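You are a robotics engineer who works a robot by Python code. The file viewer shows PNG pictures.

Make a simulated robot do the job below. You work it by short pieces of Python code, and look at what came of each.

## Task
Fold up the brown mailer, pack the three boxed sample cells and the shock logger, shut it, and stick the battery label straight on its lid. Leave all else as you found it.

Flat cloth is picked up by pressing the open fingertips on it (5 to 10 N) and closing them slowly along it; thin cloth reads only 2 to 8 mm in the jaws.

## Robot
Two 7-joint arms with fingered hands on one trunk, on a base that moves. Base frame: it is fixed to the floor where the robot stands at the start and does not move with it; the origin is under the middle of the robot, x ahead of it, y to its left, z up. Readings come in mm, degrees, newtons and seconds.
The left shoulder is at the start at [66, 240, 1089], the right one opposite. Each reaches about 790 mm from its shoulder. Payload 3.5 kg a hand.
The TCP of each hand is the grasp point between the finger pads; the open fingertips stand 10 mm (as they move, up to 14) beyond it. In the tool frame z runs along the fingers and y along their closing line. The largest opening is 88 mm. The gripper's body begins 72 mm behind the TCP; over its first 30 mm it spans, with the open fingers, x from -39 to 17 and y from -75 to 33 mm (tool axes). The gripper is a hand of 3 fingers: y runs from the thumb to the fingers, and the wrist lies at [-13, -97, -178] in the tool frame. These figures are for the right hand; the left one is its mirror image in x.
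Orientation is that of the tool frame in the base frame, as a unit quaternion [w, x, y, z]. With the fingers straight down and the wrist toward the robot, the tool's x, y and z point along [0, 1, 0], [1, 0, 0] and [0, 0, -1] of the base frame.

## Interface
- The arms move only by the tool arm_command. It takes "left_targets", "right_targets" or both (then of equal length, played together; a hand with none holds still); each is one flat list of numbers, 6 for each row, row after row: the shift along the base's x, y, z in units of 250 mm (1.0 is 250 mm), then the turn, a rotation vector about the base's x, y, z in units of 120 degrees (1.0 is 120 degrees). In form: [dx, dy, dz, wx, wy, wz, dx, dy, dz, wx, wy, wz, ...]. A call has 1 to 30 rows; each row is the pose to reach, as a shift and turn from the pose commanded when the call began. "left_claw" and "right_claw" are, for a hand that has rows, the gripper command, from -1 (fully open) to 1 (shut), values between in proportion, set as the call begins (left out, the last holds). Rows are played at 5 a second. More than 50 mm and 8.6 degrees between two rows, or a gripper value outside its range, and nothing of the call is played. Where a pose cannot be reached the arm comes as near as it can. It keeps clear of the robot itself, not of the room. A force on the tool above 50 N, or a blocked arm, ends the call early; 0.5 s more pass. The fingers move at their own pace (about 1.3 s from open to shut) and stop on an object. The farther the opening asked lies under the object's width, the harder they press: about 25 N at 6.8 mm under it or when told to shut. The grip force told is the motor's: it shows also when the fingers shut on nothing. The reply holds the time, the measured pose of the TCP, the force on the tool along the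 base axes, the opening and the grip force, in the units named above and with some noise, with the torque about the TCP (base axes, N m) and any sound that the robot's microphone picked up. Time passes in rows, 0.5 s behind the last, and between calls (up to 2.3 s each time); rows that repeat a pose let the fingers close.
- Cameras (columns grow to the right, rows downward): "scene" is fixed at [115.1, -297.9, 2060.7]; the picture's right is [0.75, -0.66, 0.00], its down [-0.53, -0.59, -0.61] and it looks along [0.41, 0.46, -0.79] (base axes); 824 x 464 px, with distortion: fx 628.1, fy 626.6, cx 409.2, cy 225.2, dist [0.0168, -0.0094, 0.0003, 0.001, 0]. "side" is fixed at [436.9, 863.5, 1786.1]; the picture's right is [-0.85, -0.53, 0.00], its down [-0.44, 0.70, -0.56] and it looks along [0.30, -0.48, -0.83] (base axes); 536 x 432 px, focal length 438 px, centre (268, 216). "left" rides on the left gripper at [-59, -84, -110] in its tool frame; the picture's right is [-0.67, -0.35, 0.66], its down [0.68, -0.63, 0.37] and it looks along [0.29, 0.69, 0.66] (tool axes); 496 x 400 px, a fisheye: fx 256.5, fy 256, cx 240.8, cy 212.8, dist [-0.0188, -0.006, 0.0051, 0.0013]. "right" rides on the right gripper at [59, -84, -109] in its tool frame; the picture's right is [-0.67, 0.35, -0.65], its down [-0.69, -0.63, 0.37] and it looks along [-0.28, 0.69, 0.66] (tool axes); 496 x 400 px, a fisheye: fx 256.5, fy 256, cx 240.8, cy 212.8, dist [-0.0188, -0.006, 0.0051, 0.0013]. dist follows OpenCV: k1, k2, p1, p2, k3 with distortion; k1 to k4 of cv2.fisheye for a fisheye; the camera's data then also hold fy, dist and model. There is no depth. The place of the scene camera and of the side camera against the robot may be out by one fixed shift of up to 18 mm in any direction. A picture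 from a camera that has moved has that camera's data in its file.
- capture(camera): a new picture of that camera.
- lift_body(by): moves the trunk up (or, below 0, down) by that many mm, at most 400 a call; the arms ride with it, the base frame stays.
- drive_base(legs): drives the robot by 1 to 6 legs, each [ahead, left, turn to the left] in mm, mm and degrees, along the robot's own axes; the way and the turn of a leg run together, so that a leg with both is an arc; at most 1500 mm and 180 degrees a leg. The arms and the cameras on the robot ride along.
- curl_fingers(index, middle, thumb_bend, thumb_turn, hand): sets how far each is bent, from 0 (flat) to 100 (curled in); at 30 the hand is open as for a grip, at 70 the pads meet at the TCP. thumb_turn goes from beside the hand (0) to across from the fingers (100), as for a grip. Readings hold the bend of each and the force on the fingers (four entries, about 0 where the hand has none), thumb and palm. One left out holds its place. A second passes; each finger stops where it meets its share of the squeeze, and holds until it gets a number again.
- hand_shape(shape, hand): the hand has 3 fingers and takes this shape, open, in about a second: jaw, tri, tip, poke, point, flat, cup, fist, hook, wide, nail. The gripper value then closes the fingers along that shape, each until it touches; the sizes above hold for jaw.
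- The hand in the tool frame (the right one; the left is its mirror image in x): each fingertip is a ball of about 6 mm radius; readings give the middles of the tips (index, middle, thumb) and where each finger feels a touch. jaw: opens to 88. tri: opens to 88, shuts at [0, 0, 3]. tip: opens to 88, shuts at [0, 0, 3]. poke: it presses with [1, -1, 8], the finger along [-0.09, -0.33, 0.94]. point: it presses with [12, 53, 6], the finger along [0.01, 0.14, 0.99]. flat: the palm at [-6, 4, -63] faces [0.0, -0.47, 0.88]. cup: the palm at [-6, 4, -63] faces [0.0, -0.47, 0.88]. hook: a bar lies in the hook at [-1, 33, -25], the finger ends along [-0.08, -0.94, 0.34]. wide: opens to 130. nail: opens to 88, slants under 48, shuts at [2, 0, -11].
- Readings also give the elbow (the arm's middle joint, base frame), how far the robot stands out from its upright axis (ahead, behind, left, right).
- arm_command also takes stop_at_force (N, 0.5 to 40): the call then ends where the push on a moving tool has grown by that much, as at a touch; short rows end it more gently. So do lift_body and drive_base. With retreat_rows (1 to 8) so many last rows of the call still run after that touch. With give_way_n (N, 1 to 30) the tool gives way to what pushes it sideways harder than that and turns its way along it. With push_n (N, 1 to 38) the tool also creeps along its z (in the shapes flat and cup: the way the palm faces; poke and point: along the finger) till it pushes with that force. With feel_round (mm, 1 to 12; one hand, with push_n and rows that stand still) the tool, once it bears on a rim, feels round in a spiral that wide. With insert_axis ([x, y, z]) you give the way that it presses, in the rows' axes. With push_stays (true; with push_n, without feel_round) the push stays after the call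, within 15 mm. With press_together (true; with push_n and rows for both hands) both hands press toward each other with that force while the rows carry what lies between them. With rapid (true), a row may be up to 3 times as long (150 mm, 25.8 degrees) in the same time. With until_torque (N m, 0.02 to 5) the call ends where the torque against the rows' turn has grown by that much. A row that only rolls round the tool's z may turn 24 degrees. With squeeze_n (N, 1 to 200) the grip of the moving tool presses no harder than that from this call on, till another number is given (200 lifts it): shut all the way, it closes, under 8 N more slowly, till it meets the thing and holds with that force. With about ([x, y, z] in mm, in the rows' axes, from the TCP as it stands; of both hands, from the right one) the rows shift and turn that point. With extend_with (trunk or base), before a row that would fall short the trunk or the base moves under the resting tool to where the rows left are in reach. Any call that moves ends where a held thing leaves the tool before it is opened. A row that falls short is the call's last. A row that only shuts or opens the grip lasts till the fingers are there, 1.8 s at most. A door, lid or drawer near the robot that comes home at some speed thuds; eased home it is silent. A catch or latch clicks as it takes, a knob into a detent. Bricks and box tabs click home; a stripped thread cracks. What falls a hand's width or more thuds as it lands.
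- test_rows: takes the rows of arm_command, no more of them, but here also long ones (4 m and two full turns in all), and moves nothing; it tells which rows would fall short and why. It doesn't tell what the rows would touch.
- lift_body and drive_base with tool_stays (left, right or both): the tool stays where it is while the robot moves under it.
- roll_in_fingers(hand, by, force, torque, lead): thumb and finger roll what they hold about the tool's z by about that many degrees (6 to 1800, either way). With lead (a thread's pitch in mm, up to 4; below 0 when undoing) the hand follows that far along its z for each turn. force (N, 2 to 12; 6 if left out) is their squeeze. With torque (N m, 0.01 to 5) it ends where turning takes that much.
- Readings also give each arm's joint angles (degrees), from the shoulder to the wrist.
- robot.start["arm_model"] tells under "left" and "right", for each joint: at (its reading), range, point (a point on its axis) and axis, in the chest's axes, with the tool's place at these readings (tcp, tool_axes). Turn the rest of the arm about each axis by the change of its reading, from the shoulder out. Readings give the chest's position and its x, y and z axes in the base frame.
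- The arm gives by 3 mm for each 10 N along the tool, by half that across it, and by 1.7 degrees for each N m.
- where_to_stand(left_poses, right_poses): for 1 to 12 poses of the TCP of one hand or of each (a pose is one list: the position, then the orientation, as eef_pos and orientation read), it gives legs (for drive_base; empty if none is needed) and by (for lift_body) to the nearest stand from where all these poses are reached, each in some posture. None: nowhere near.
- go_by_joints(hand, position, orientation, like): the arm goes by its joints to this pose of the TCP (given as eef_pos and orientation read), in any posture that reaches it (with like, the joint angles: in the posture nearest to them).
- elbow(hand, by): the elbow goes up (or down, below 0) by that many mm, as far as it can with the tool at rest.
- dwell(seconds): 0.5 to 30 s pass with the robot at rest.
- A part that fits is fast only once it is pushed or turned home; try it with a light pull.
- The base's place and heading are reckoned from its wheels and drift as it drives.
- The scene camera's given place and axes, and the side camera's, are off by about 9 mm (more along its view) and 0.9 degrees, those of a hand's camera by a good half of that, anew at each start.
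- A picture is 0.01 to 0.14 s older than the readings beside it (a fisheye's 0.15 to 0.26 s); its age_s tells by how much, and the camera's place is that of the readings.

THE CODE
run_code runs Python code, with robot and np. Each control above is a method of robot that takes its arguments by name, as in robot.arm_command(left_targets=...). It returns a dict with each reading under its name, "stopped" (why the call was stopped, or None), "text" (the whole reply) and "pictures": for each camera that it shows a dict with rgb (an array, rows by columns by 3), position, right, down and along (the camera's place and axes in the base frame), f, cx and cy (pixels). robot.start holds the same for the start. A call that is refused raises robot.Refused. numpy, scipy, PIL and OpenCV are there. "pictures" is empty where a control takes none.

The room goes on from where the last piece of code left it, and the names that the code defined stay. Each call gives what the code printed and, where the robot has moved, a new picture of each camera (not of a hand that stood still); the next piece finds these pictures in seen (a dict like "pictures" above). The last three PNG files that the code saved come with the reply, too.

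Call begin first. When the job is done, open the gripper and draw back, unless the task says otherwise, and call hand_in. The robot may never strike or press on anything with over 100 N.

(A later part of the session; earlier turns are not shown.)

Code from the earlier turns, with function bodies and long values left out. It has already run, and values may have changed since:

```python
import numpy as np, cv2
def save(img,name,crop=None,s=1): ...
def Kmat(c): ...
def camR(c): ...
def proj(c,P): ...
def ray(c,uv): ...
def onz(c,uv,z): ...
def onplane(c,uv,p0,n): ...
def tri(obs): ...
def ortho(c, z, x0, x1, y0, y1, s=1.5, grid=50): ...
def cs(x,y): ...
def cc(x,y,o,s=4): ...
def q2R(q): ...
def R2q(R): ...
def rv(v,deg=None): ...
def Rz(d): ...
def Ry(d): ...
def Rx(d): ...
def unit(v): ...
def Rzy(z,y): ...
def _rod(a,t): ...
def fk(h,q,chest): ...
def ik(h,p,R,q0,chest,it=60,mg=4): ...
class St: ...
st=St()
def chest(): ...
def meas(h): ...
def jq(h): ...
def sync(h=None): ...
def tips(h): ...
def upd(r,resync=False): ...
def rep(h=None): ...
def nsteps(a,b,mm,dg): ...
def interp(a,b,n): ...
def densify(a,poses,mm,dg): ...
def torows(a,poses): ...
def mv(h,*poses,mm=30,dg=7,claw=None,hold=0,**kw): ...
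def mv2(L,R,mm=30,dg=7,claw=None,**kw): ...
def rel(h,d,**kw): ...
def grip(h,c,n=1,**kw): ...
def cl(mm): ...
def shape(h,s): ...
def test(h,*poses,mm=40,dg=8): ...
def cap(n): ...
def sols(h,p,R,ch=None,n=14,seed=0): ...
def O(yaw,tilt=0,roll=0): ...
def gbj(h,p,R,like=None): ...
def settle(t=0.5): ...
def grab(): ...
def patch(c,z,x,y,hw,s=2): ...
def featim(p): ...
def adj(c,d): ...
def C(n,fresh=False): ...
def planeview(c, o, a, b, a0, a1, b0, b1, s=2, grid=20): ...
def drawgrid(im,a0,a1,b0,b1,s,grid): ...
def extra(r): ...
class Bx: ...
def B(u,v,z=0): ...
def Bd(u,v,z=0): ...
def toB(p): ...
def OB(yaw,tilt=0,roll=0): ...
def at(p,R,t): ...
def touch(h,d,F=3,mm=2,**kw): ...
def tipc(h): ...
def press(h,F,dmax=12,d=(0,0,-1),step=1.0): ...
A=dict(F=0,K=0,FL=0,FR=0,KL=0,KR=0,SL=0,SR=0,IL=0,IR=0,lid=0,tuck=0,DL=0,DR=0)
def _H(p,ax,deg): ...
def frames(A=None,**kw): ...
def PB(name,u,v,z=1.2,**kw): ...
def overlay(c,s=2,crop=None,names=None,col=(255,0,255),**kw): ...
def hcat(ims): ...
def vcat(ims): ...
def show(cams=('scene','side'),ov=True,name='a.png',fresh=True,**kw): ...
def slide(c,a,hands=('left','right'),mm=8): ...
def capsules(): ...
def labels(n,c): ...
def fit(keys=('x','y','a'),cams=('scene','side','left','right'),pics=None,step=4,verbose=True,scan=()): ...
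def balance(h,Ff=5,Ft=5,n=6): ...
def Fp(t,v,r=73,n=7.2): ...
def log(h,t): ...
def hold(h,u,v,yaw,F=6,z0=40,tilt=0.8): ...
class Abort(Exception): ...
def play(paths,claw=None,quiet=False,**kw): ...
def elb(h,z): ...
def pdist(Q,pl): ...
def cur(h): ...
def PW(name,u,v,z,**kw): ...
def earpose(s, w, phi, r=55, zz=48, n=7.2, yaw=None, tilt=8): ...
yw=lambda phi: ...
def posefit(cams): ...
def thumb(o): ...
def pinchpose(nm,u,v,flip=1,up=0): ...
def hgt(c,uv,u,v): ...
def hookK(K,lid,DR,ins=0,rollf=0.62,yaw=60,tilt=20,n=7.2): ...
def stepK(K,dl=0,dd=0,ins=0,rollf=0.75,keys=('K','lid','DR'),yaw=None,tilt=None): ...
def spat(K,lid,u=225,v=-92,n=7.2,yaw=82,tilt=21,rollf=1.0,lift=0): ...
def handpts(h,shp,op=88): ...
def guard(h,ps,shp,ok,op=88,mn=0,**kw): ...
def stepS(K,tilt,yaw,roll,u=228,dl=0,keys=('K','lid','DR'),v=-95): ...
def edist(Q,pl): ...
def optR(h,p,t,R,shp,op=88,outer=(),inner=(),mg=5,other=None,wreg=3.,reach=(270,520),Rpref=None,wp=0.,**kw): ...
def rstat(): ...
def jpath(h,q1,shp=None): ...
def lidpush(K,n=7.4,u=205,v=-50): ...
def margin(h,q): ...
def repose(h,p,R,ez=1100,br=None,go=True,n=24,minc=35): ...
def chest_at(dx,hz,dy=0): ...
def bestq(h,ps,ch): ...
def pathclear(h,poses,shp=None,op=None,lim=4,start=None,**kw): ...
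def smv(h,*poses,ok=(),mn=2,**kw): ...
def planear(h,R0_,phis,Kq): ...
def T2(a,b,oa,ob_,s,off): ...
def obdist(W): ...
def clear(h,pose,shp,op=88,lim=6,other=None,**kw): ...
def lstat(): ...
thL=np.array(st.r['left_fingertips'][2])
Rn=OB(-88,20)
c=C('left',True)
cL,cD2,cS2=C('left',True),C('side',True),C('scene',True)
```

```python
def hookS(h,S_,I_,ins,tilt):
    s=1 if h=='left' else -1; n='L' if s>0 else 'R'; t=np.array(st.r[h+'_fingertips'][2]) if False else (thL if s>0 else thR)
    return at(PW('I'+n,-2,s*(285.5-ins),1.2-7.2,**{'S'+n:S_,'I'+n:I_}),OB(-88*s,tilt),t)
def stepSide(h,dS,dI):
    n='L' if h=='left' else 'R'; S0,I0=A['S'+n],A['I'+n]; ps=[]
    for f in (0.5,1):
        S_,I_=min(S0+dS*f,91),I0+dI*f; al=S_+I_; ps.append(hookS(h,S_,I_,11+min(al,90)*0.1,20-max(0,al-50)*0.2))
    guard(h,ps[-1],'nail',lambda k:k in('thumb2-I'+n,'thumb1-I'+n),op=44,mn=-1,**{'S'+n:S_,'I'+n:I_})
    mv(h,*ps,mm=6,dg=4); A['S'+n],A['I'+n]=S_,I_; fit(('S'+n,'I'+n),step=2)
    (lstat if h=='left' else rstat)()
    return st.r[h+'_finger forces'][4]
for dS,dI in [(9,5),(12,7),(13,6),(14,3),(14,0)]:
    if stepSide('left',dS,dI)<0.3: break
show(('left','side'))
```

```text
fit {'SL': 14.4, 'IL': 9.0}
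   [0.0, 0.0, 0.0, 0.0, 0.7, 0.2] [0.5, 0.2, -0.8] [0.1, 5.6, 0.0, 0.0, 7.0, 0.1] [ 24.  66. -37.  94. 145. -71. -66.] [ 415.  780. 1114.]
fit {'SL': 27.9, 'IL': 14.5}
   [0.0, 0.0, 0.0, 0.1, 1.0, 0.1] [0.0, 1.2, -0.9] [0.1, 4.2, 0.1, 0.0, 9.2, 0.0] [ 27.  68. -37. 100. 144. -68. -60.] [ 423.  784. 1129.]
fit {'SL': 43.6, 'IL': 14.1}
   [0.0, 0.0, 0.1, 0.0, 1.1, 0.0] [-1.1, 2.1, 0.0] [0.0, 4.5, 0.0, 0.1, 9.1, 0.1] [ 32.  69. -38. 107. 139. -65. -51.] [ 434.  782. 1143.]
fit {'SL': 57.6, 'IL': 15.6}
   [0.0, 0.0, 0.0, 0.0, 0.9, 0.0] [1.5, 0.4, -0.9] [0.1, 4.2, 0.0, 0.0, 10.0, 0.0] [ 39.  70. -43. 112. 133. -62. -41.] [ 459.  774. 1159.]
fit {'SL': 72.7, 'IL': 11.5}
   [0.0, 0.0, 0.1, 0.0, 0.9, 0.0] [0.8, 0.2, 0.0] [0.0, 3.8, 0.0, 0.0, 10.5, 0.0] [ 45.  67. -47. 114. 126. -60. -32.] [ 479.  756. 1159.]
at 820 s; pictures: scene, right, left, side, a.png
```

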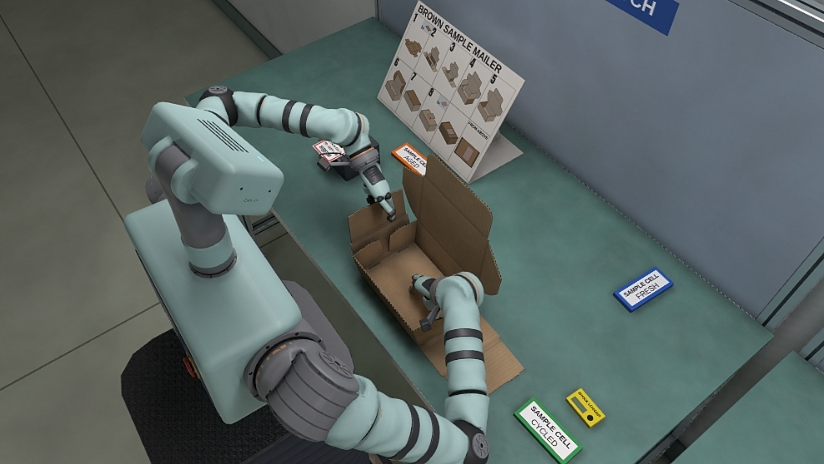

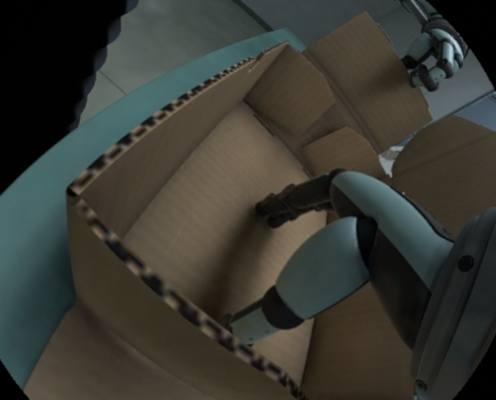

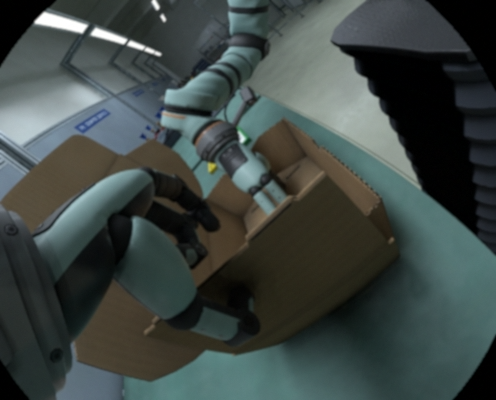

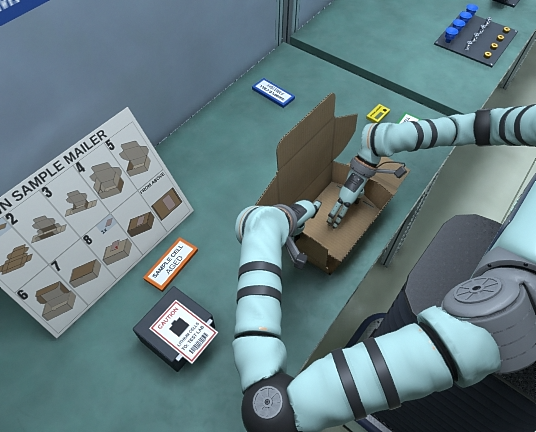

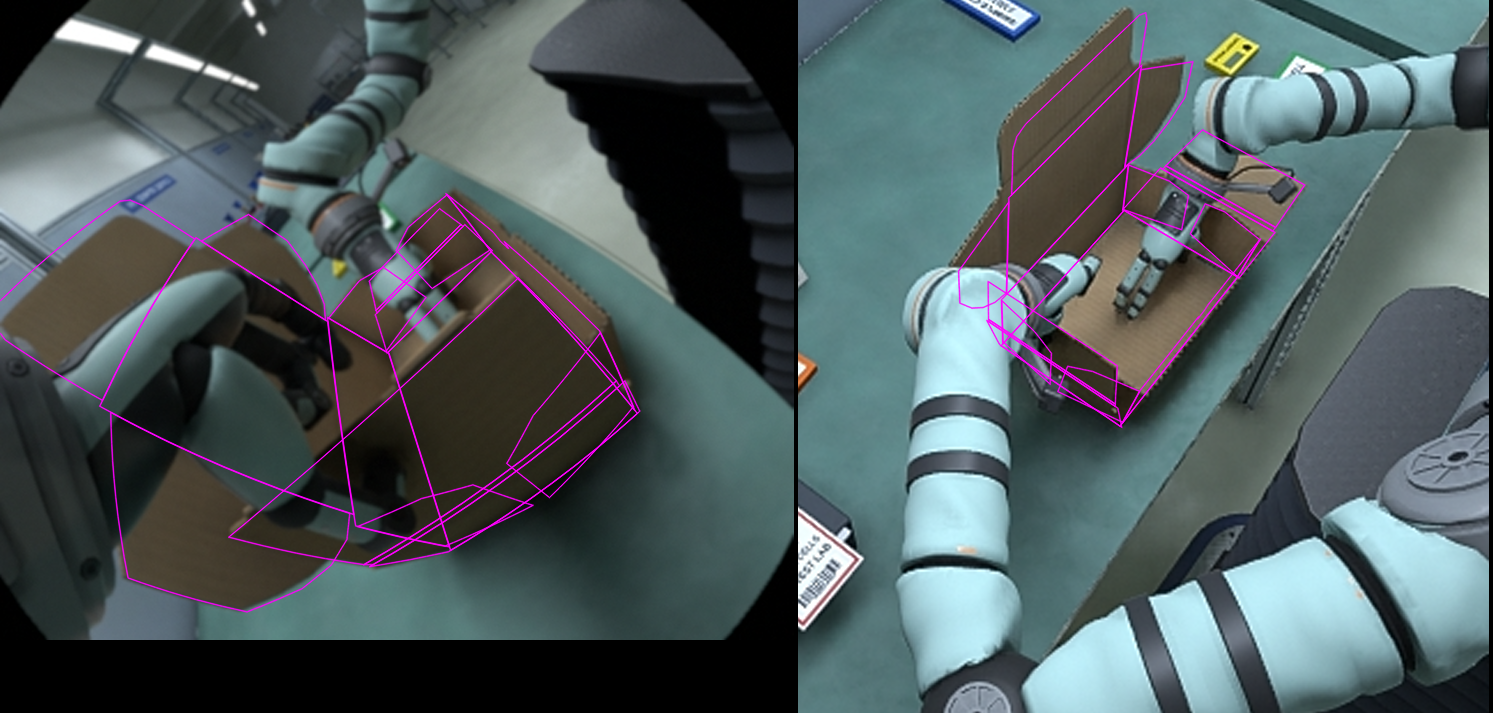

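```python
fit(('F','K','SL','IL'),step=2)
cR=C('right',True); cS2=C('scene',True)
save(hcat([overlay(cR,3,(200,0,470,230),names=['x']),overlay(cS2,4.5,(335,170,465,323),names=['x'])]),'a.png')
save(hcat([overlay(cR,2,(50,0,470,260),names=['F','FL','KL','SL','IL','K']),overlay(cS2,3.4,(335,170,485,345),names=['F','FL','KL','SL','IL','K','FR'])]),'b.png')
```

```text
fit {'F': 78.0, 'K': 83.7, 'SL': 73.1, 'IL': 10.0}
at 824 s; pictures: a.png, b.png
```

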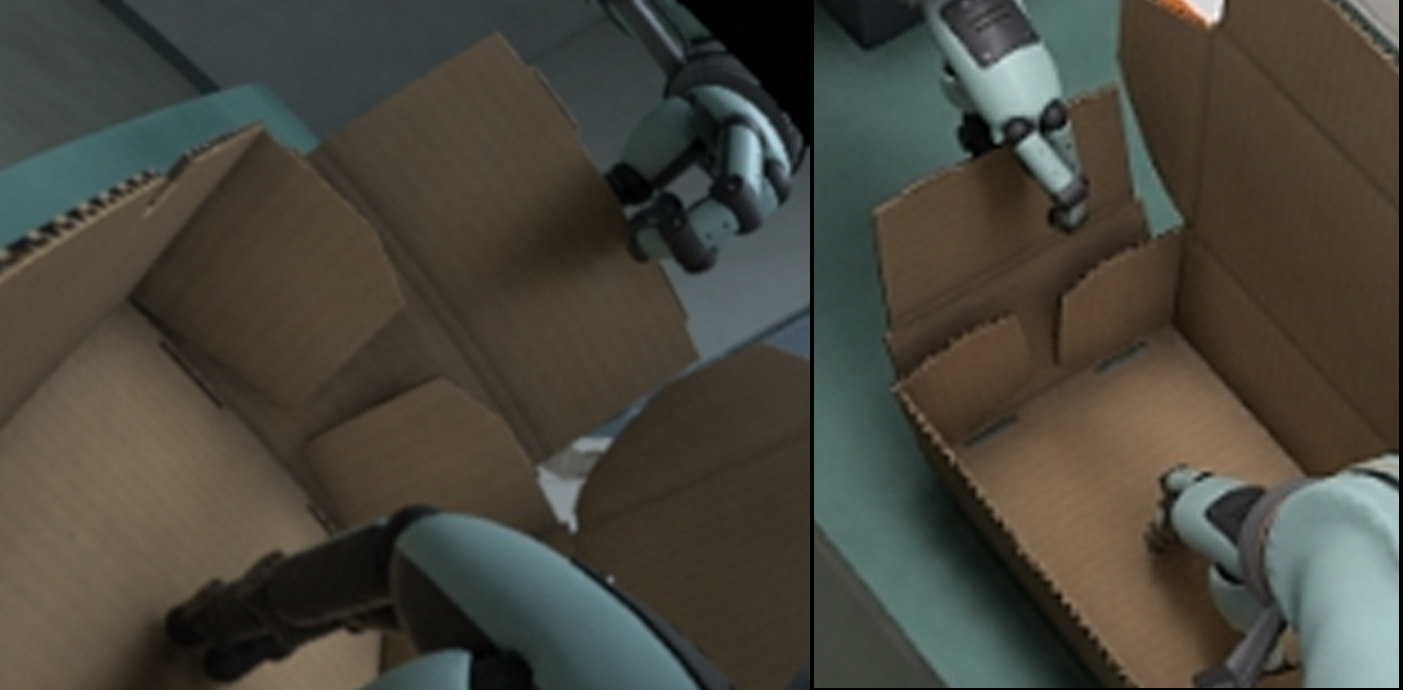

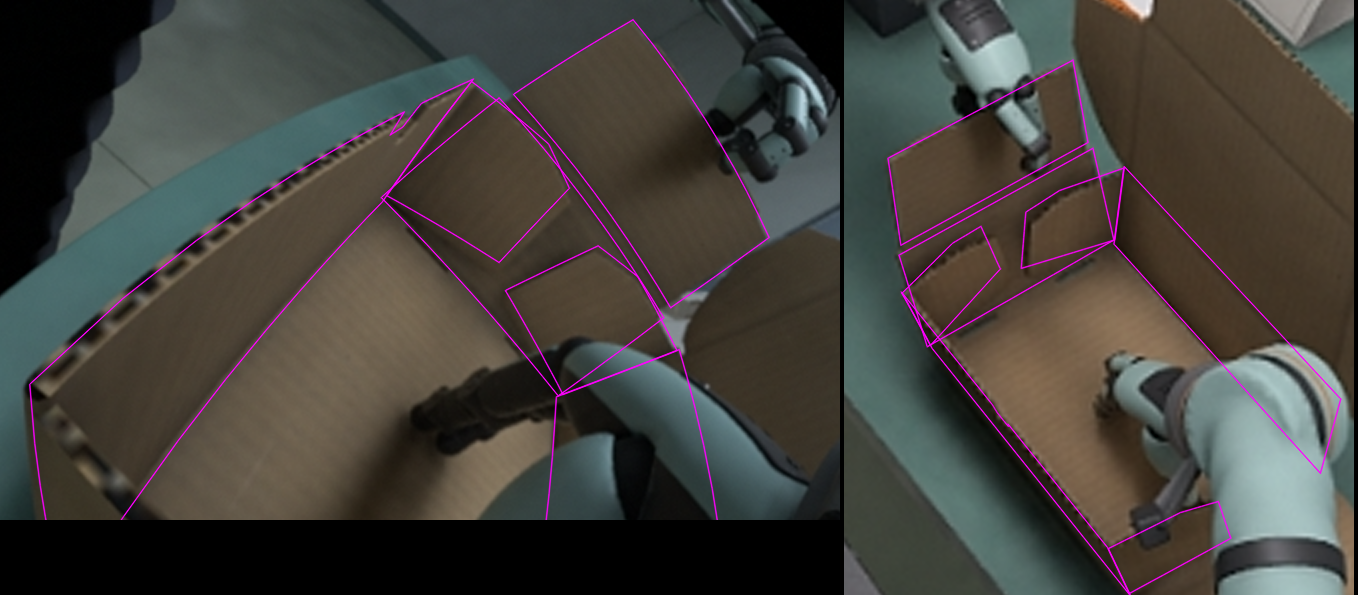

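```python
A['FL']=A['KL']=88
for dS,dI in [(10,2),(7,8),(0,18),(0,18)]:
    f=stepSide('left',dS,dI)
    if f<0.3 or f>6: break
fit(('x','y','a','F','K','SL','IL'),step=2)
cR=C('right',True); cS2=C('scene',True)
save(hcat([overlay(cR,2,(50,0,470,260),names=['F','FL','KL','SL','IL','K']),overlay(cS2,3.4,(335,170,485,345),names=['F','FL','KL','SL','IL','K','FR'])]),'b.png')
```

```text
fit {'SL': 83.1, 'IL': 8.6}
   [0.0, 0.0, 0.2, 0.0, 0.6, 0.0] [0.1, 0.3, 0.3] [0.0, 6.7, 0.0, 0.0, 7.5, 0.0] [ 50.  64. -50. 115. 121. -60. -24.] [ 494.  746. 1161.]
fit {'SL': 89.7, 'IL': 14.0}
   [0.0, 0.1, 0.1, 0.0, 0.7, 0.0] [-0.6, 0.7, 0.7] [0.1, 4.5, 0.0, 0.0, 9.8, 0.0] [ 54.  60. -54. 115. 115. -61. -17.] [ 513.  730. 1158.]
fit {'SL': 91.2, 'IL': 24.5}
   [0.1, 0.0, 0.0, 0.0, 1.8, 0.0] [1.0, 0.9, 0.7] [0.0, 3.6, 0.0, 0.0, 10.9, 0.0] [ 57.  58. -57. 115. 111. -62. -12.] [ 527.  709. 1164.]
fit {'SL': 91.4, 'IL': 39.9}
   [0.1, 0.0, 0.1, 0.0, 2.0, 0.0] [0.2, 2.0, 1.1] [0.0, 6.2, 0.0, 0.0, 8.7, 0.1] [ 59.  54. -59. 114. 108. -63.  -8.] [ 532.  693. 1163.]
fit {'x': 608.7, 'y': 265.6, 'a': -6.9, 'F': 78.8, 'K': 83.7, 'SL': 89.5, 'IL': 40.2}
at 840 s; pictures: scene, left, side, b.png
```

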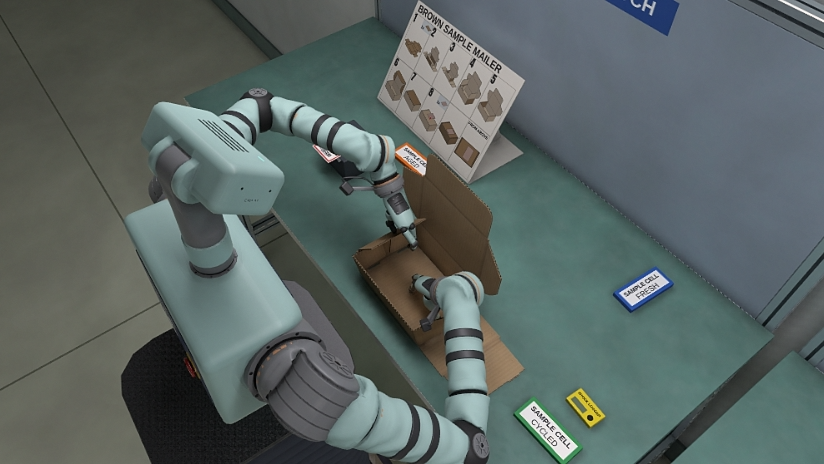

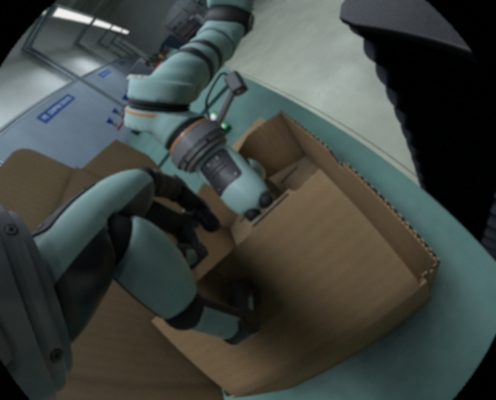

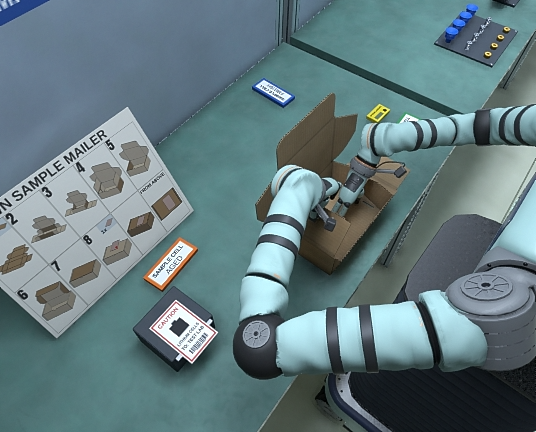

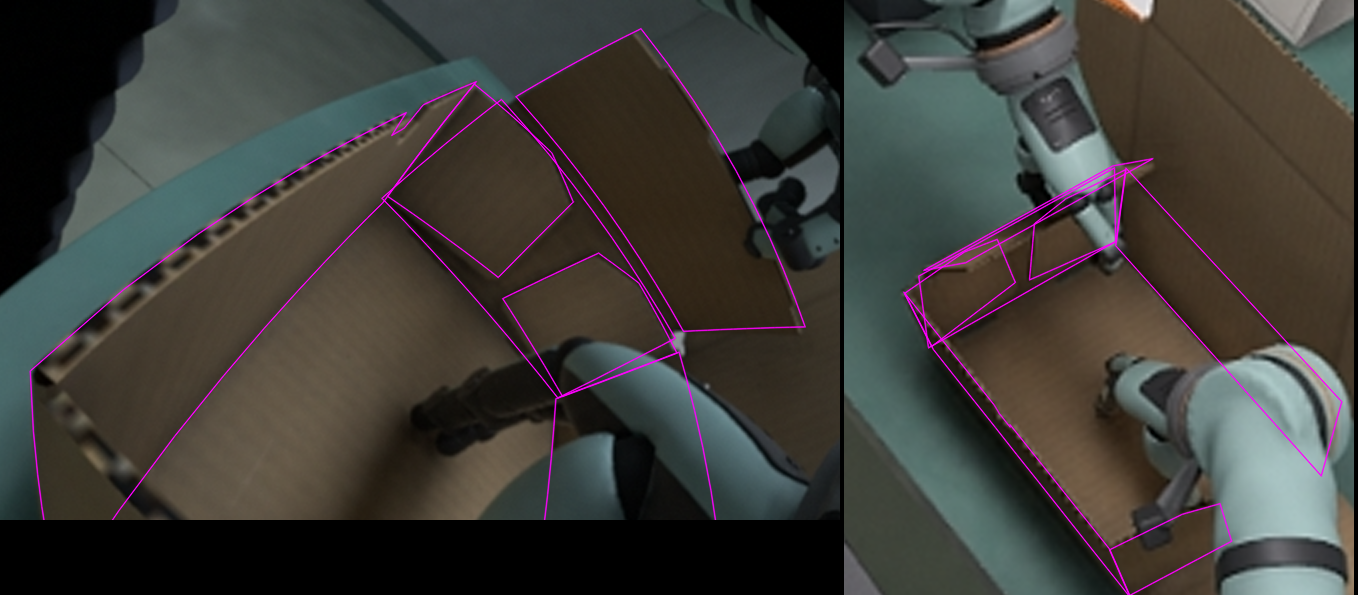

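```python
for dS,dI in [(0,17),(0,17)]:
    f=stepSide('left',dS,dI)
    if f<0.3 or f>6: break
print(A)
for S_,I_ in [(90,55),(86,42),(76,36),(66,33),(56,30),(48,28)]:
    al=S_+I_; mv('left',hookS('left',S_,I_,18,20-max(0,al-50)*0.2),mm=7,dg=4); lstat()
    if st.r['left_finger forces'][4]<0.12: break
A.update(SL=S_,IL=I_); fit(('F','K','SL','IL'),step=2); show(('right','scene'))
```

```text
fit {'SL': 86.1, 'IL': 57.6}
   [0.1, 0.1, 0.0, 0.0, 1.6, 0.0] [0.6, 0.6, 1.7] [0.0, 4.3, 0.0, 0.0, 9.9, 0.0] [ 61.  52. -62. 113. 105. -64.  -4.] [ 545.  680. 1156.]
fit {'SL': 88.8, 'IL': 139.1}
   [0.0, 0.0, 0.0, 0.1, 1.7, 0.0] [0.1, 1.6, 1.9] [0.1, 4.3, 0.1, 0.0, 10.1, 0.1] [ 62.  50. -64. 112. 103. -66.  -2.] [ 547.  670. 1159.]
{'F': 78.75, 'K': 83.6875, 'FL': 88, 'FR': 80.125, 'KL': 88, 'KR': 79, 'SL': 88.75, 'SR': 0, 'IL': 139.125, 'IR': 0, 'lid': 2.0, 'tuck': 0, 'DL': 0, 'DR': 18.375}
   [0.0, 0.1, 0.1, 0.0, 0.8, 0.0] [0.3, 0.8, -0.1] [0.0, 3.5, 0.0, 0.0, 11.3, 0.0] [ 61.  52. -62. 113. 106. -64.  -4.] [ 547.  679. 1162.]
   [0.0, 0.0, 0.0, 0.0, 0.4, 0.1] [0.8, 0.5, 0.8] [0.0, 3.6, 0.1, 0.0, 11.1, 0.1] [ 58.  56. -58. 114. 110. -63. -10.] [ 532.  704. 1164.]
   [0.1, 0.1, 0.0, 0.0, 0.1, 0.1] [0.1, 0.0, 0.3] [0.0, 4.0, 0.0, 0.0, 10.3, 0.0] [ 54.  62. -54. 116. 116. -61. -19.] [ 509.  731. 1170.]
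fit {'F': 78.4, 'K': 83.7, 'SL': 74.9, 'IL': 35.6}
at 853 s; pictures: scene, left, side, a.png
```

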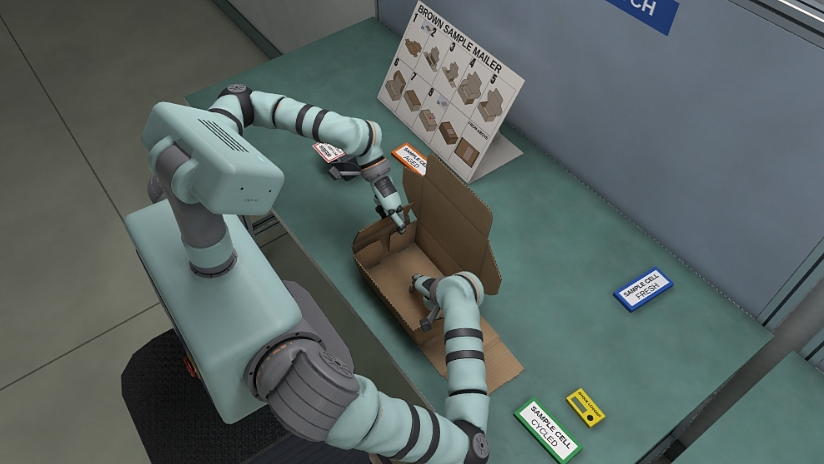

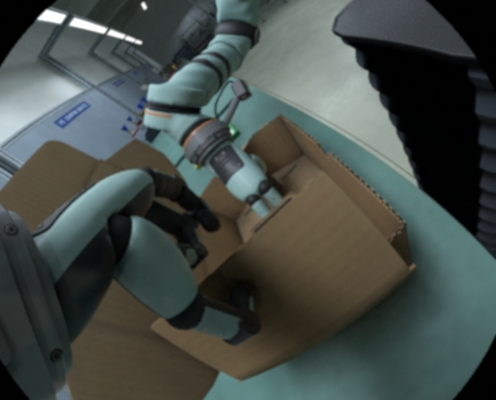

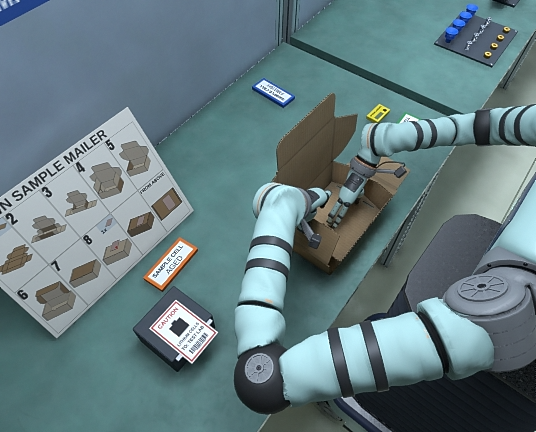

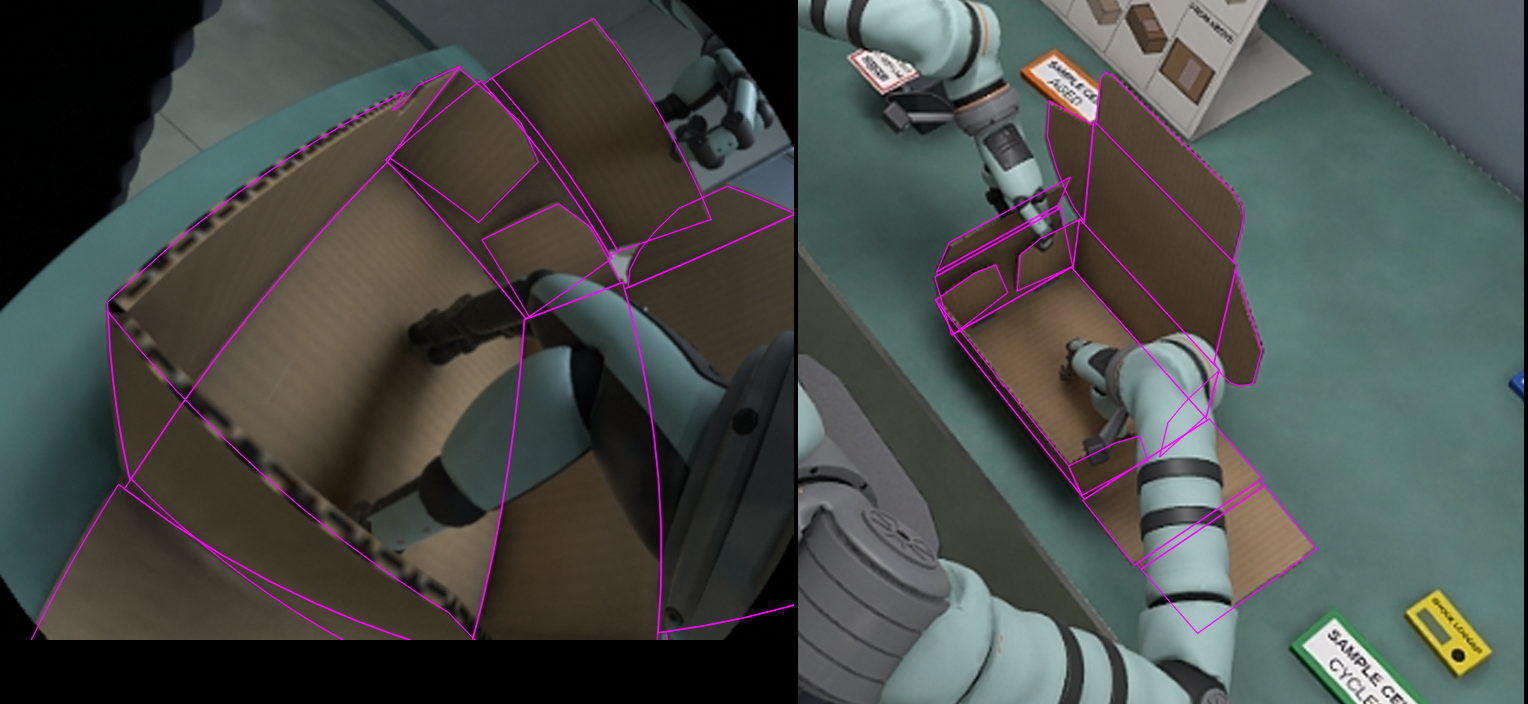

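```python
p,R=st.cmd['left']; mv('left',(p+Bd(0,18,-3),None),(p+Bd(0,30,50),None),(p+Bd(0,110,60),None),mm=12)
shape('left','jaw'); grip('left',-1,2); A.update(SL=68,IL=35); fit(('x','y','a','F','K','SL','IL'),step=2)
def rollpose(h,S_,I_,r=58,n=7.2,vt=126.5,u=-3):
    s=1 if h=='left' else -1; nm='L' if s>0 else 'R'
    pf=PB('I'+nm,u,s*(207+r),1.2-n,**{'S'+nm:S_,'I'+nm:I_}); zt=np.interp(I_,[90,120,150,180],[55,45,36,30])
    dv,dz=vt-s*pf[1],pf[2]-zt; tilt=np.degrees(np.arctan2(dz,dv)); d=np.hypot(dv,dz)
    if I_<88: tilt=np.interp(I_,[35,88],[24,30]); d=np.interp(I_,[60,88],[100,83])
    o=float(np.clip(d-12,0,88))
    return at(B(*pf),OB(-90*s,tilt),[2*s,o/2+6,3]),o,tilt
S0,I0=A['SL'],A['IL']; seq=[(S0,I0,22),(S0,I0,9),(80,I0+3,7.2),(89,48,7.2),(89,62,7.2),(89,76,7.2),(89,90,7.2),(89,105,7.2),(89,120,7.2),(89,135,7.2),(89,150,7.2),(89,165,7.2),(90,178,7.2)]
for S_,I_,n in seq:
    ps,o,tl_=rollpose('left',S_,I_,n=n); print(S_,I_,np.round(toB(ps[0])),round(o),round(tl_),clear('left',ps,'jaw',op=o,lim=3,other=cur('right'),SL=S_,IL=I_))
print(test('left',*[rollpose('left',a,b,n=n)[0] for a,b,n in seq]))
```

```text
fit {'x': 608.4, 'y': 265.6, 'a': -6.8, 'F': 78.4, 'K': 83.7, 'SL': 69.5, 'IL': 30.9}
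69.5 30.875 [ -5. 205. 128.] 88 24 {}
69.5 30.875 [ -5. 193. 126.] 88 24 {'index2-IL': 1.9, 'middle2-IL': 1.9}
80 33.875 [ -5. 161. 127.] 88 24 {'index2-IL': 0.1, 'middle2-IL': 0.1}
89 48 [ -5. 126. 116.] 88 25 {'index2-IL': 0.1, 'middle2-IL': 0.1}
89 62 [ -5. 114. 104.] 87 27 {'index2-IL': 0.1, 'middle2-IL': 0.1}
89 76 [ -5. 102.  92.] 78 29 {'index2-IL': 0.1, 'middle2-IL': 0.1}
89 90 [-5. 93. 78.] 69 31 {'thumb2-SL': 1.0, 'index2-IL': 0.1, 'middle2-IL': 0.1}
89 105 [-5. 92. 68.] 65 23 {'thumb2-SL': 0.9, 'index2-IL': 0.1, 'middle2-IL': 0.1}
89 120 [-5. 94. 58.] 58 17 {'thumb2-SL': 0.9, 'index2-IL': 0.1, 'middle2-IL': 0.1}
89 135 [-5. 97. 49.] 49 10 {'thumb0-SL': 1.4, 'thumb2-SL': 0.9, 'thumb0-PL': 1.4, 'index2-IL': 0.1, 'middle2-IL': 0.1}
89 150 [ -5. 102.  41.] 38 4 {'thumb0-SL': -0.4, 'thumb2-SL': 0.8, 'thumb0-PL': -0.4, 'index2-IL': 0.1, 'middle2-IL': 0.1}
89 165 [ -5. 108.  35.] 25 -4 {'thumb0-FL': 2.0, 'thumb2-FL': 2.8, 'thumb0-SL': -3.0, 'thumb1-SL': 2.6, 'thumb2-SL': 0.8, 'thumb0-PL': -3.0, 'index2-IL': 0.1, 'middle2-IL': 0.1}
90 178 [ -5. 114.  31.] 13 -11 {'thumb0-FL': -0.4, 'thumb2-FL': 2.4, 'thumb0-SL': -4.2, 'thumb1-SL': 2.5, 'thumb2-SL': 1.2, 'thumb0-PL': -4.2, 'index2-IL': 0.1, 'middle2-IL': 0.1, 'thumb0-IL': 2.3}
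every row is in reach
left fingertips at the last pose, as now bent (base frame): [[605.0, 334.0, 881.0], [620.0, 331.0, 879.0], [622.0, 429.0, 900.0]]
at 863 s; pictures: scene, left, side
```

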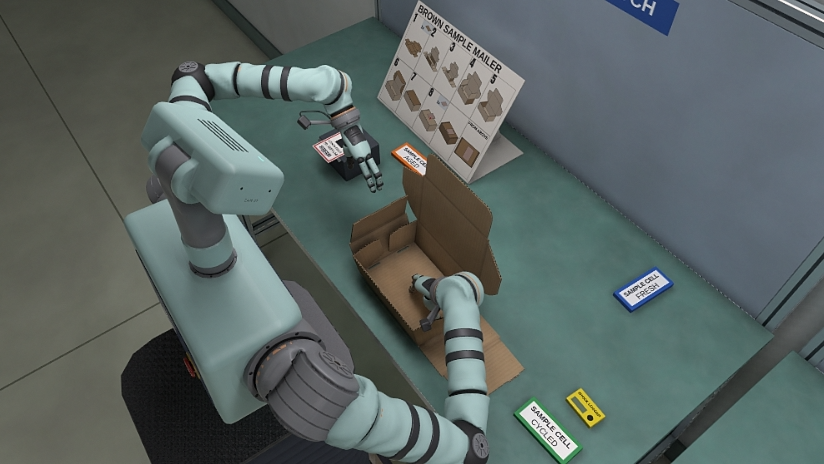

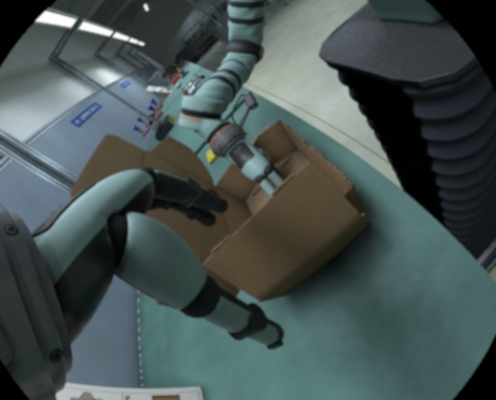

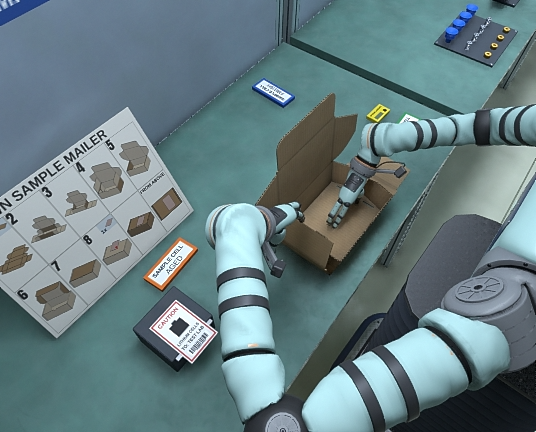

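```python
def rollpose(h,S_,I_,r=None,n=7.2,vt=126.5,u=-3):
    s=1 if h=='left' else -1; nm='L' if s>0 else 'R'; r=r or np.interp(I_,[110,170],[58,52])
    pf=PB('I'+nm,u,s*(207+r),1.2-n,**{'S'+nm:S_,'I'+nm:I_})
    tilt=np.interp(I_,[35,88,105,120,135,150,165,180],[24,30,24,18,13,9,7,6]); d=(vt-s*pf[1])/np.cos(np.radians(tilt))
    if I_<88: d=np.interp(I_,[60,88],[100,83])
    o=float(np.clip(d-12,0,88))
    return at(B(*pf),OB(-90*s,tilt),[2*s,o/2+6,3]),o,tilt
def rollto(h,S_,I_,n=7.2,**kw):
    ps,o,tl_=rollpose(h,S_,I_,n=n,**kw); mv(h,ps,mm=5,dg=3,claw=cl(o)); oh='left' if h=='right' else 'right'
    print(round(S_),round(I_),'o',round(o),st.r[h+'_opening'],np.round(toB(tips(h))[:,1:]).tolist(),st.r[h+'_finger forces'],st.r[h+'_contact_force'],st.r[oh+'_finger forces'],extra(st.r))
    return max(st.r[h+'_finger forces'])
ps,o,_=rollpose('left',S0,I0,n=24); smv('left',(ps[0]+[0,0,30],ps[1]),ps,mm=15)
for S_,I_,n in [(S0,I0,8),(80,I0+3,7.2),(89,42,7.2),(89,54,7.2),(89,66,7.2),(89,74,7.2),(89,82,7.2),(89,90,7.2),(89,97,7.2)]:
    if rollto('left',S_,I_,n)>6: break
A.update(SL=89,IL=I_); show(('right','scene'))
```

```text
70 31 o 88 85.2 [[146.0, 145.0], [145.0, 143.0], [238.0, 104.0]] [0.1, 0.0, 0.1, 0.0, 0.0, 0.0] [-0.1, 0.6, -0.4] [0.0, 3.4, 0.0, 0.0, 11.3, 0.0] []
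80 34 o 88 85.2 [[117.0, 145.0], [116.0, 144.0], [209.0, 104.0]] [0.1, 0.2, 0.0, 0.1, 0.0, 0.1] [-0.4, 0.2, 0.1] [0.0, 2.9, 0.0, 0.0, 11.6, 0.1] []
89 42 o 88 85.5 [[87.0, 139.0], [86.0, 137.0], [178.0, 98.0]] [0.1, 0.3, 0.1, 0.0, 0.0, 0.0] [1.0, 1.1, 0.1] [0.0, 2.5, 0.0, 0.1, 11.5, 0.0] []
89 54 o 88 85.4 [[77.0, 132.0], [75.0, 130.0], [167.0, 88.0]] [0.1, 1.0, 0.0, 0.0, 0.0, 0.1] [-0.3, 1.3, 1.1] [0.0, 4.0, 0.1, 0.1, 10.3, 0.1] []
89 66 o 84 78.6 [[67.0, 120.0], [68.0, 119.0], [154.0, 77.0]] [0.0, 1.1, 0.1, 0.0, 0.0, 0.0] [0.7, 1.1, 1.6] [0.0, 3.0, 0.0, 0.1, 10.9, 0.1] []
89 74 o 80 78.5 [[64.0, 110.0], [65.0, 112.0], [145.0, 69.0]] [0.1, 1.7, 0.1, 0.0, 0.0, 0.0] [-0.4, 0.4, 1.2] [0.0, 3.6, 0.0, 0.0, 10.5, 0.0] []
89 82 o 75 74.0 [[59.0, 106.0], [60.0, 105.0], [134.0, 63.0]] [0.0, 1.3, 0.0, 0.1, 0.0, 0.0] [0.2, 1.2, 1.4] [0.1, 3.7, 0.0, 0.0, 10.6, 0.0] []
89 90 o 68 56.8 [[71.0, 89.0], [66.0, 92.0], [123.0, 59.0]] [2.3, 0.0, 0.0, 0.1, 6.5, 0.1] [0.1, 6.5, 1.6] [0.0, 2.9, 0.1, 0.0, 10.8, 0.1] []
at 878 s; pictures: scene, left, side, a.png
```

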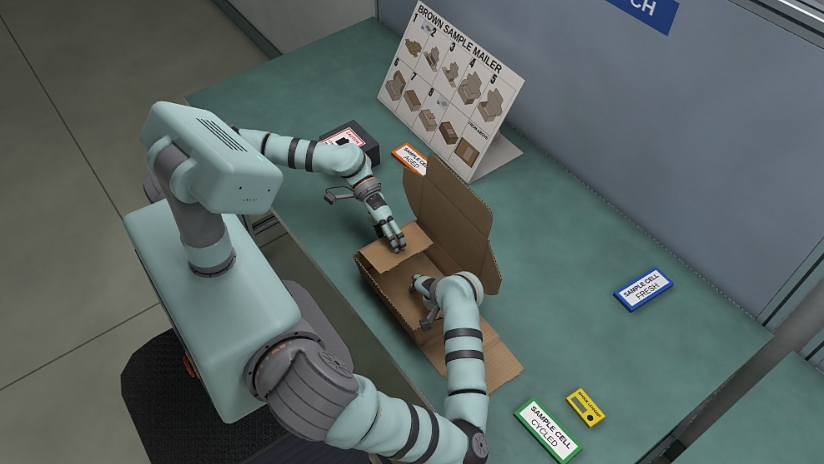

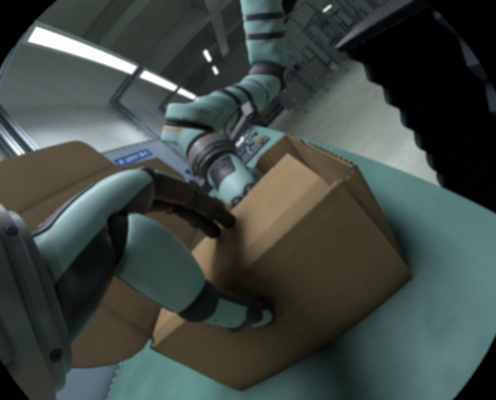

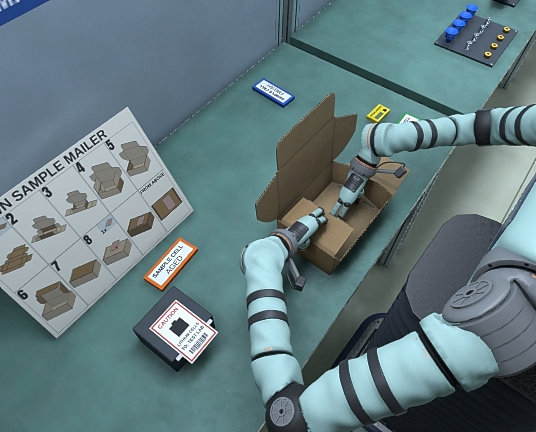

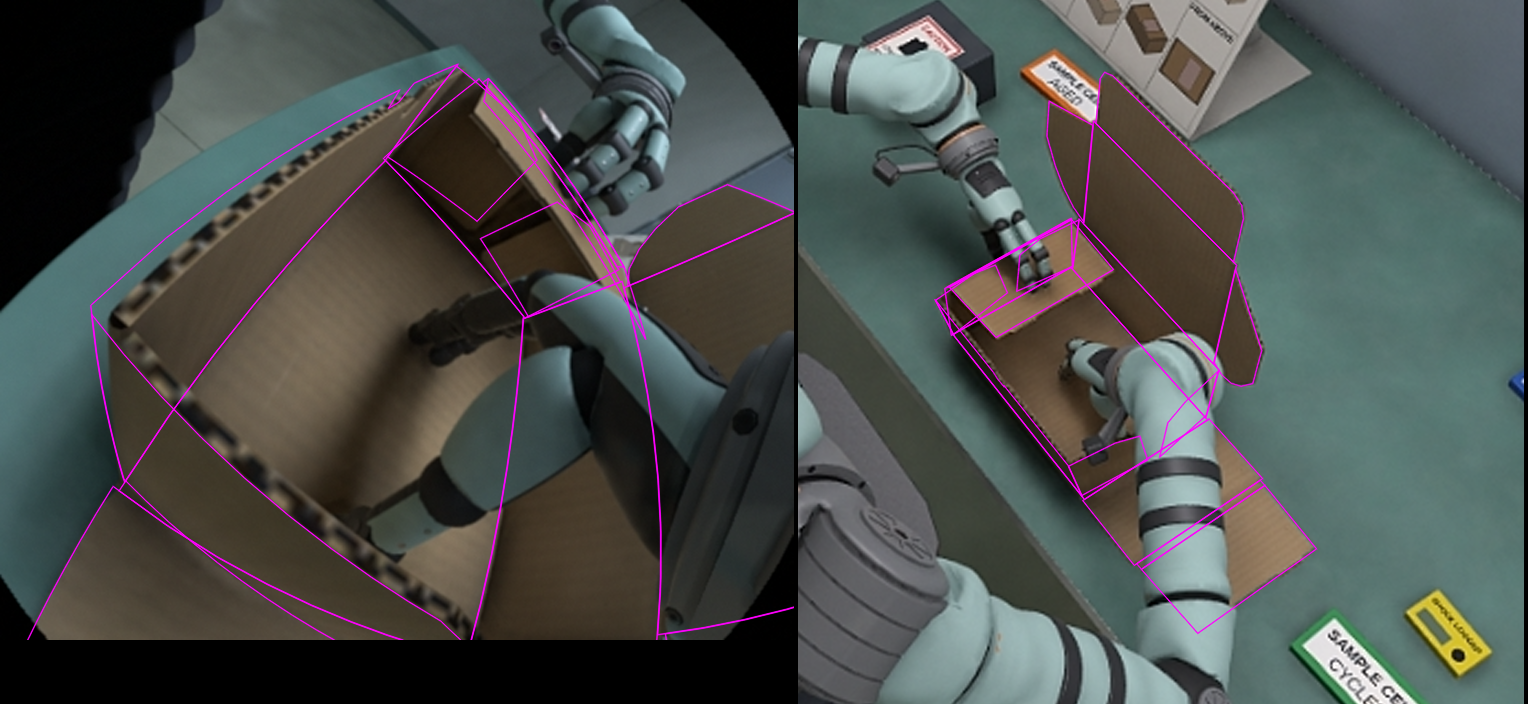

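```python
print(st.r['left_bend'],st.r['left_fingertips'],st.r['left_gripper_force'])
def curl(h,i,m,t,turn=100):
    r=upd(robot.curl_fingers(index=float(i),middle=float(m),thumb_bend=float(t),thumb_turn=float(turn),hand=h)); 
    if extra(r): print(extra(r))
    return r
def hs(h,tag=''):
    oh='left' if h=='right' else 'right'
    print(tag,st.r[h+'_bend'],np.round(toB(tips(h))[:,1:]).tolist(),st.r[h+'_finger forces'],st.r[h+'_contact_force'],st.r[oh+'_finger forces'],extra(st.r))
rel('left',Bd(0,2,0)); hs('left')
curl('left',42,42,42); hs('left'); print(st.r['left_fingertips'])
fit(('x','y','a','F','K'),step=1)
```

```text
[50.0, 46.0, 40.0, 99.0] [[-5.2, 27.8, 3.8], [8.9, 32.8, 3.5], [0.4, -33.2, 4.3]] 4.2
 [42.0, 41.0, 41.0, 99.0] [[62.0, 94.0], [62.0, 95.0], [129.0, 56.0]] [0.8, 0.4, 0.1, 0.0, 0.0, 0.1] [0.5, 1.0, 0.9] [0.1, 3.9, 0.0, 0.0, 10.9, 0.1] []
 [42.0, 34.0, 44.0, 99.0] [[62.0, 94.0], [55.0, 97.0], [126.0, 58.0]] [1.1, 0.0, 0.1, 0.0, 0.3, 0.0] [0.0, 0.6, 0.6] [0.0, 3.4, 0.1, 0.1, 11.3, 0.0] []
[[-4.2, 37.7, 2.9], [9.4, 45.8, 3.6], [-1.0, -36.0, 2.4]]
fit {'x': 609.4, 'y': 264.9, 'a': -7.2, 'F': 79.1, 'K': 83.7}
at 883 s; pictures: scene, left, side
```

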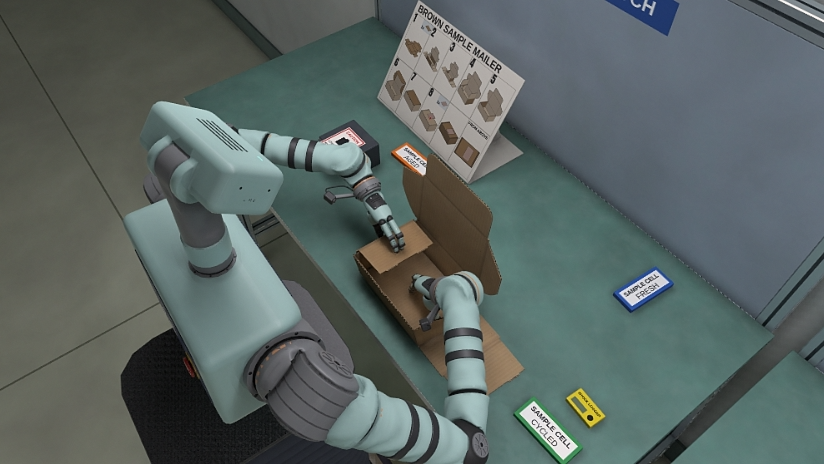

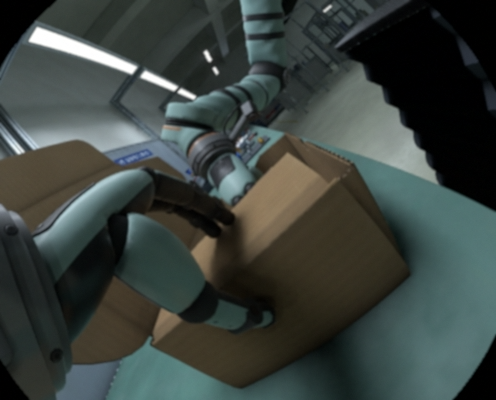

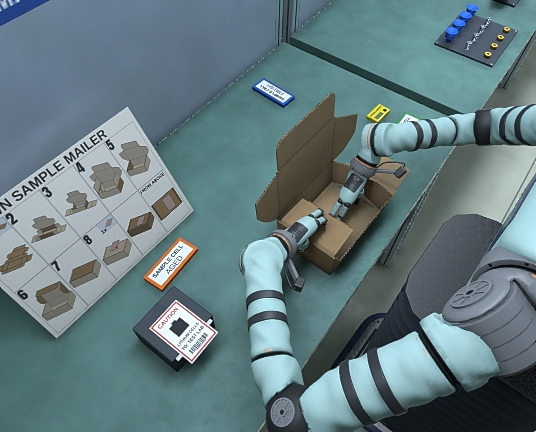

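```python
def rollto(h,S_,I_,n=7.2,**kw):
    ps,o,tl_=rollpose(h,S_,I_,n=n,**kw); mv(h,ps,mm=5,dg=3,claw=cl(o),hold=3); hs(h,f'{I_} o{o:.0f}')
    return max(st.r[h+'_finger forces'])
for I_ in (98,107,116,125,134,143,151):
    if rollto('left',89,I_,vt=126)>9: break
A.update(SL=89,IL=I_); fit(('x','y','a','F','K'),step=1); show(('right','side'))
```

```text
98 o66 [39.0, 39.0, 40.0, 99.0] [[56.0, 88.0], [56.0, 90.0], [127.0, 54.0]] [0.8, 0.7, 0.0, 0.1, 0.1, 0.1] [-0.1, 0.1, 0.7] [0.0, 3.1, 0.0, 0.1, 11.4, 0.0] []
107 o64 [41.0, 42.0, 41.0, 99.0] [[58.0, 77.0], [59.0, 78.0], [129.0, 48.0]] [0.4, 1.1, 0.0, 0.1, 0.4, 0.1] [0.1, 0.2, 1.0] [0.0, 2.3, 0.0, 0.1, 11.9, 0.1] []
116 o60 [44.0, 45.0, 46.0, 99.0] [[61.0, 71.0], [61.0, 70.0], [125.0, 47.0]] [0.4, 1.4, 0.1, 0.0, 2.0, 0.0] [-0.5, 1.0, 2.3] [0.0, 2.7, 0.0, 0.0, 11.9, 0.1] []
125 o54 [44.0, 45.0, 47.0, 99.0] [[64.0, 63.0], [63.0, 62.0], [129.0, 44.0]] [0.6, 1.6, 0.0, 0.0, 0.0, 0.0] [0.5, -0.9, 2.1] [0.0, 3.7, 0.1, 0.0, 10.8, 0.0] []
134 o48 [48.0, 48.0, 49.0, 100.0] [[71.0, 55.0], [69.0, 55.0], [127.0, 42.0]] [1.1, 0.9, 0.1, 0.0, 2.8, 0.0] [0.8, 1.1, 2.0] [0.0, 3.4, 0.0, 0.1, 11.3, 0.0] []
143 o41 [52.0, 52.0, 53.0, 100.0] [[78.0, 47.0], [77.0, 48.0], [126.0, 39.0]] [1.3, 0.7, 0.0, 0.0, 2.3, 0.0] [0.6, 0.6, 2.1] [0.0, 2.8, 0.1, 0.0, 11.8, 0.1] []
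151 o35 [56.0, 55.0, 56.0, 100.0] [[83.0, 42.0], [82.0, 43.0], [127.0, 37.0]] [1.0, 0.3, 0.0, 0.1, 2.3, 0.0] [0.3, 1.6, 3.0] [0.0, 3.6, 0.1, 0.0, 11.0, 0.0] []
fit {'x': 611.2, 'y': 263.9, 'a': -6.7, 'F': 80.2, 'K': 84.1}
at 898 s; pictures: scene, left, side, a.png
```

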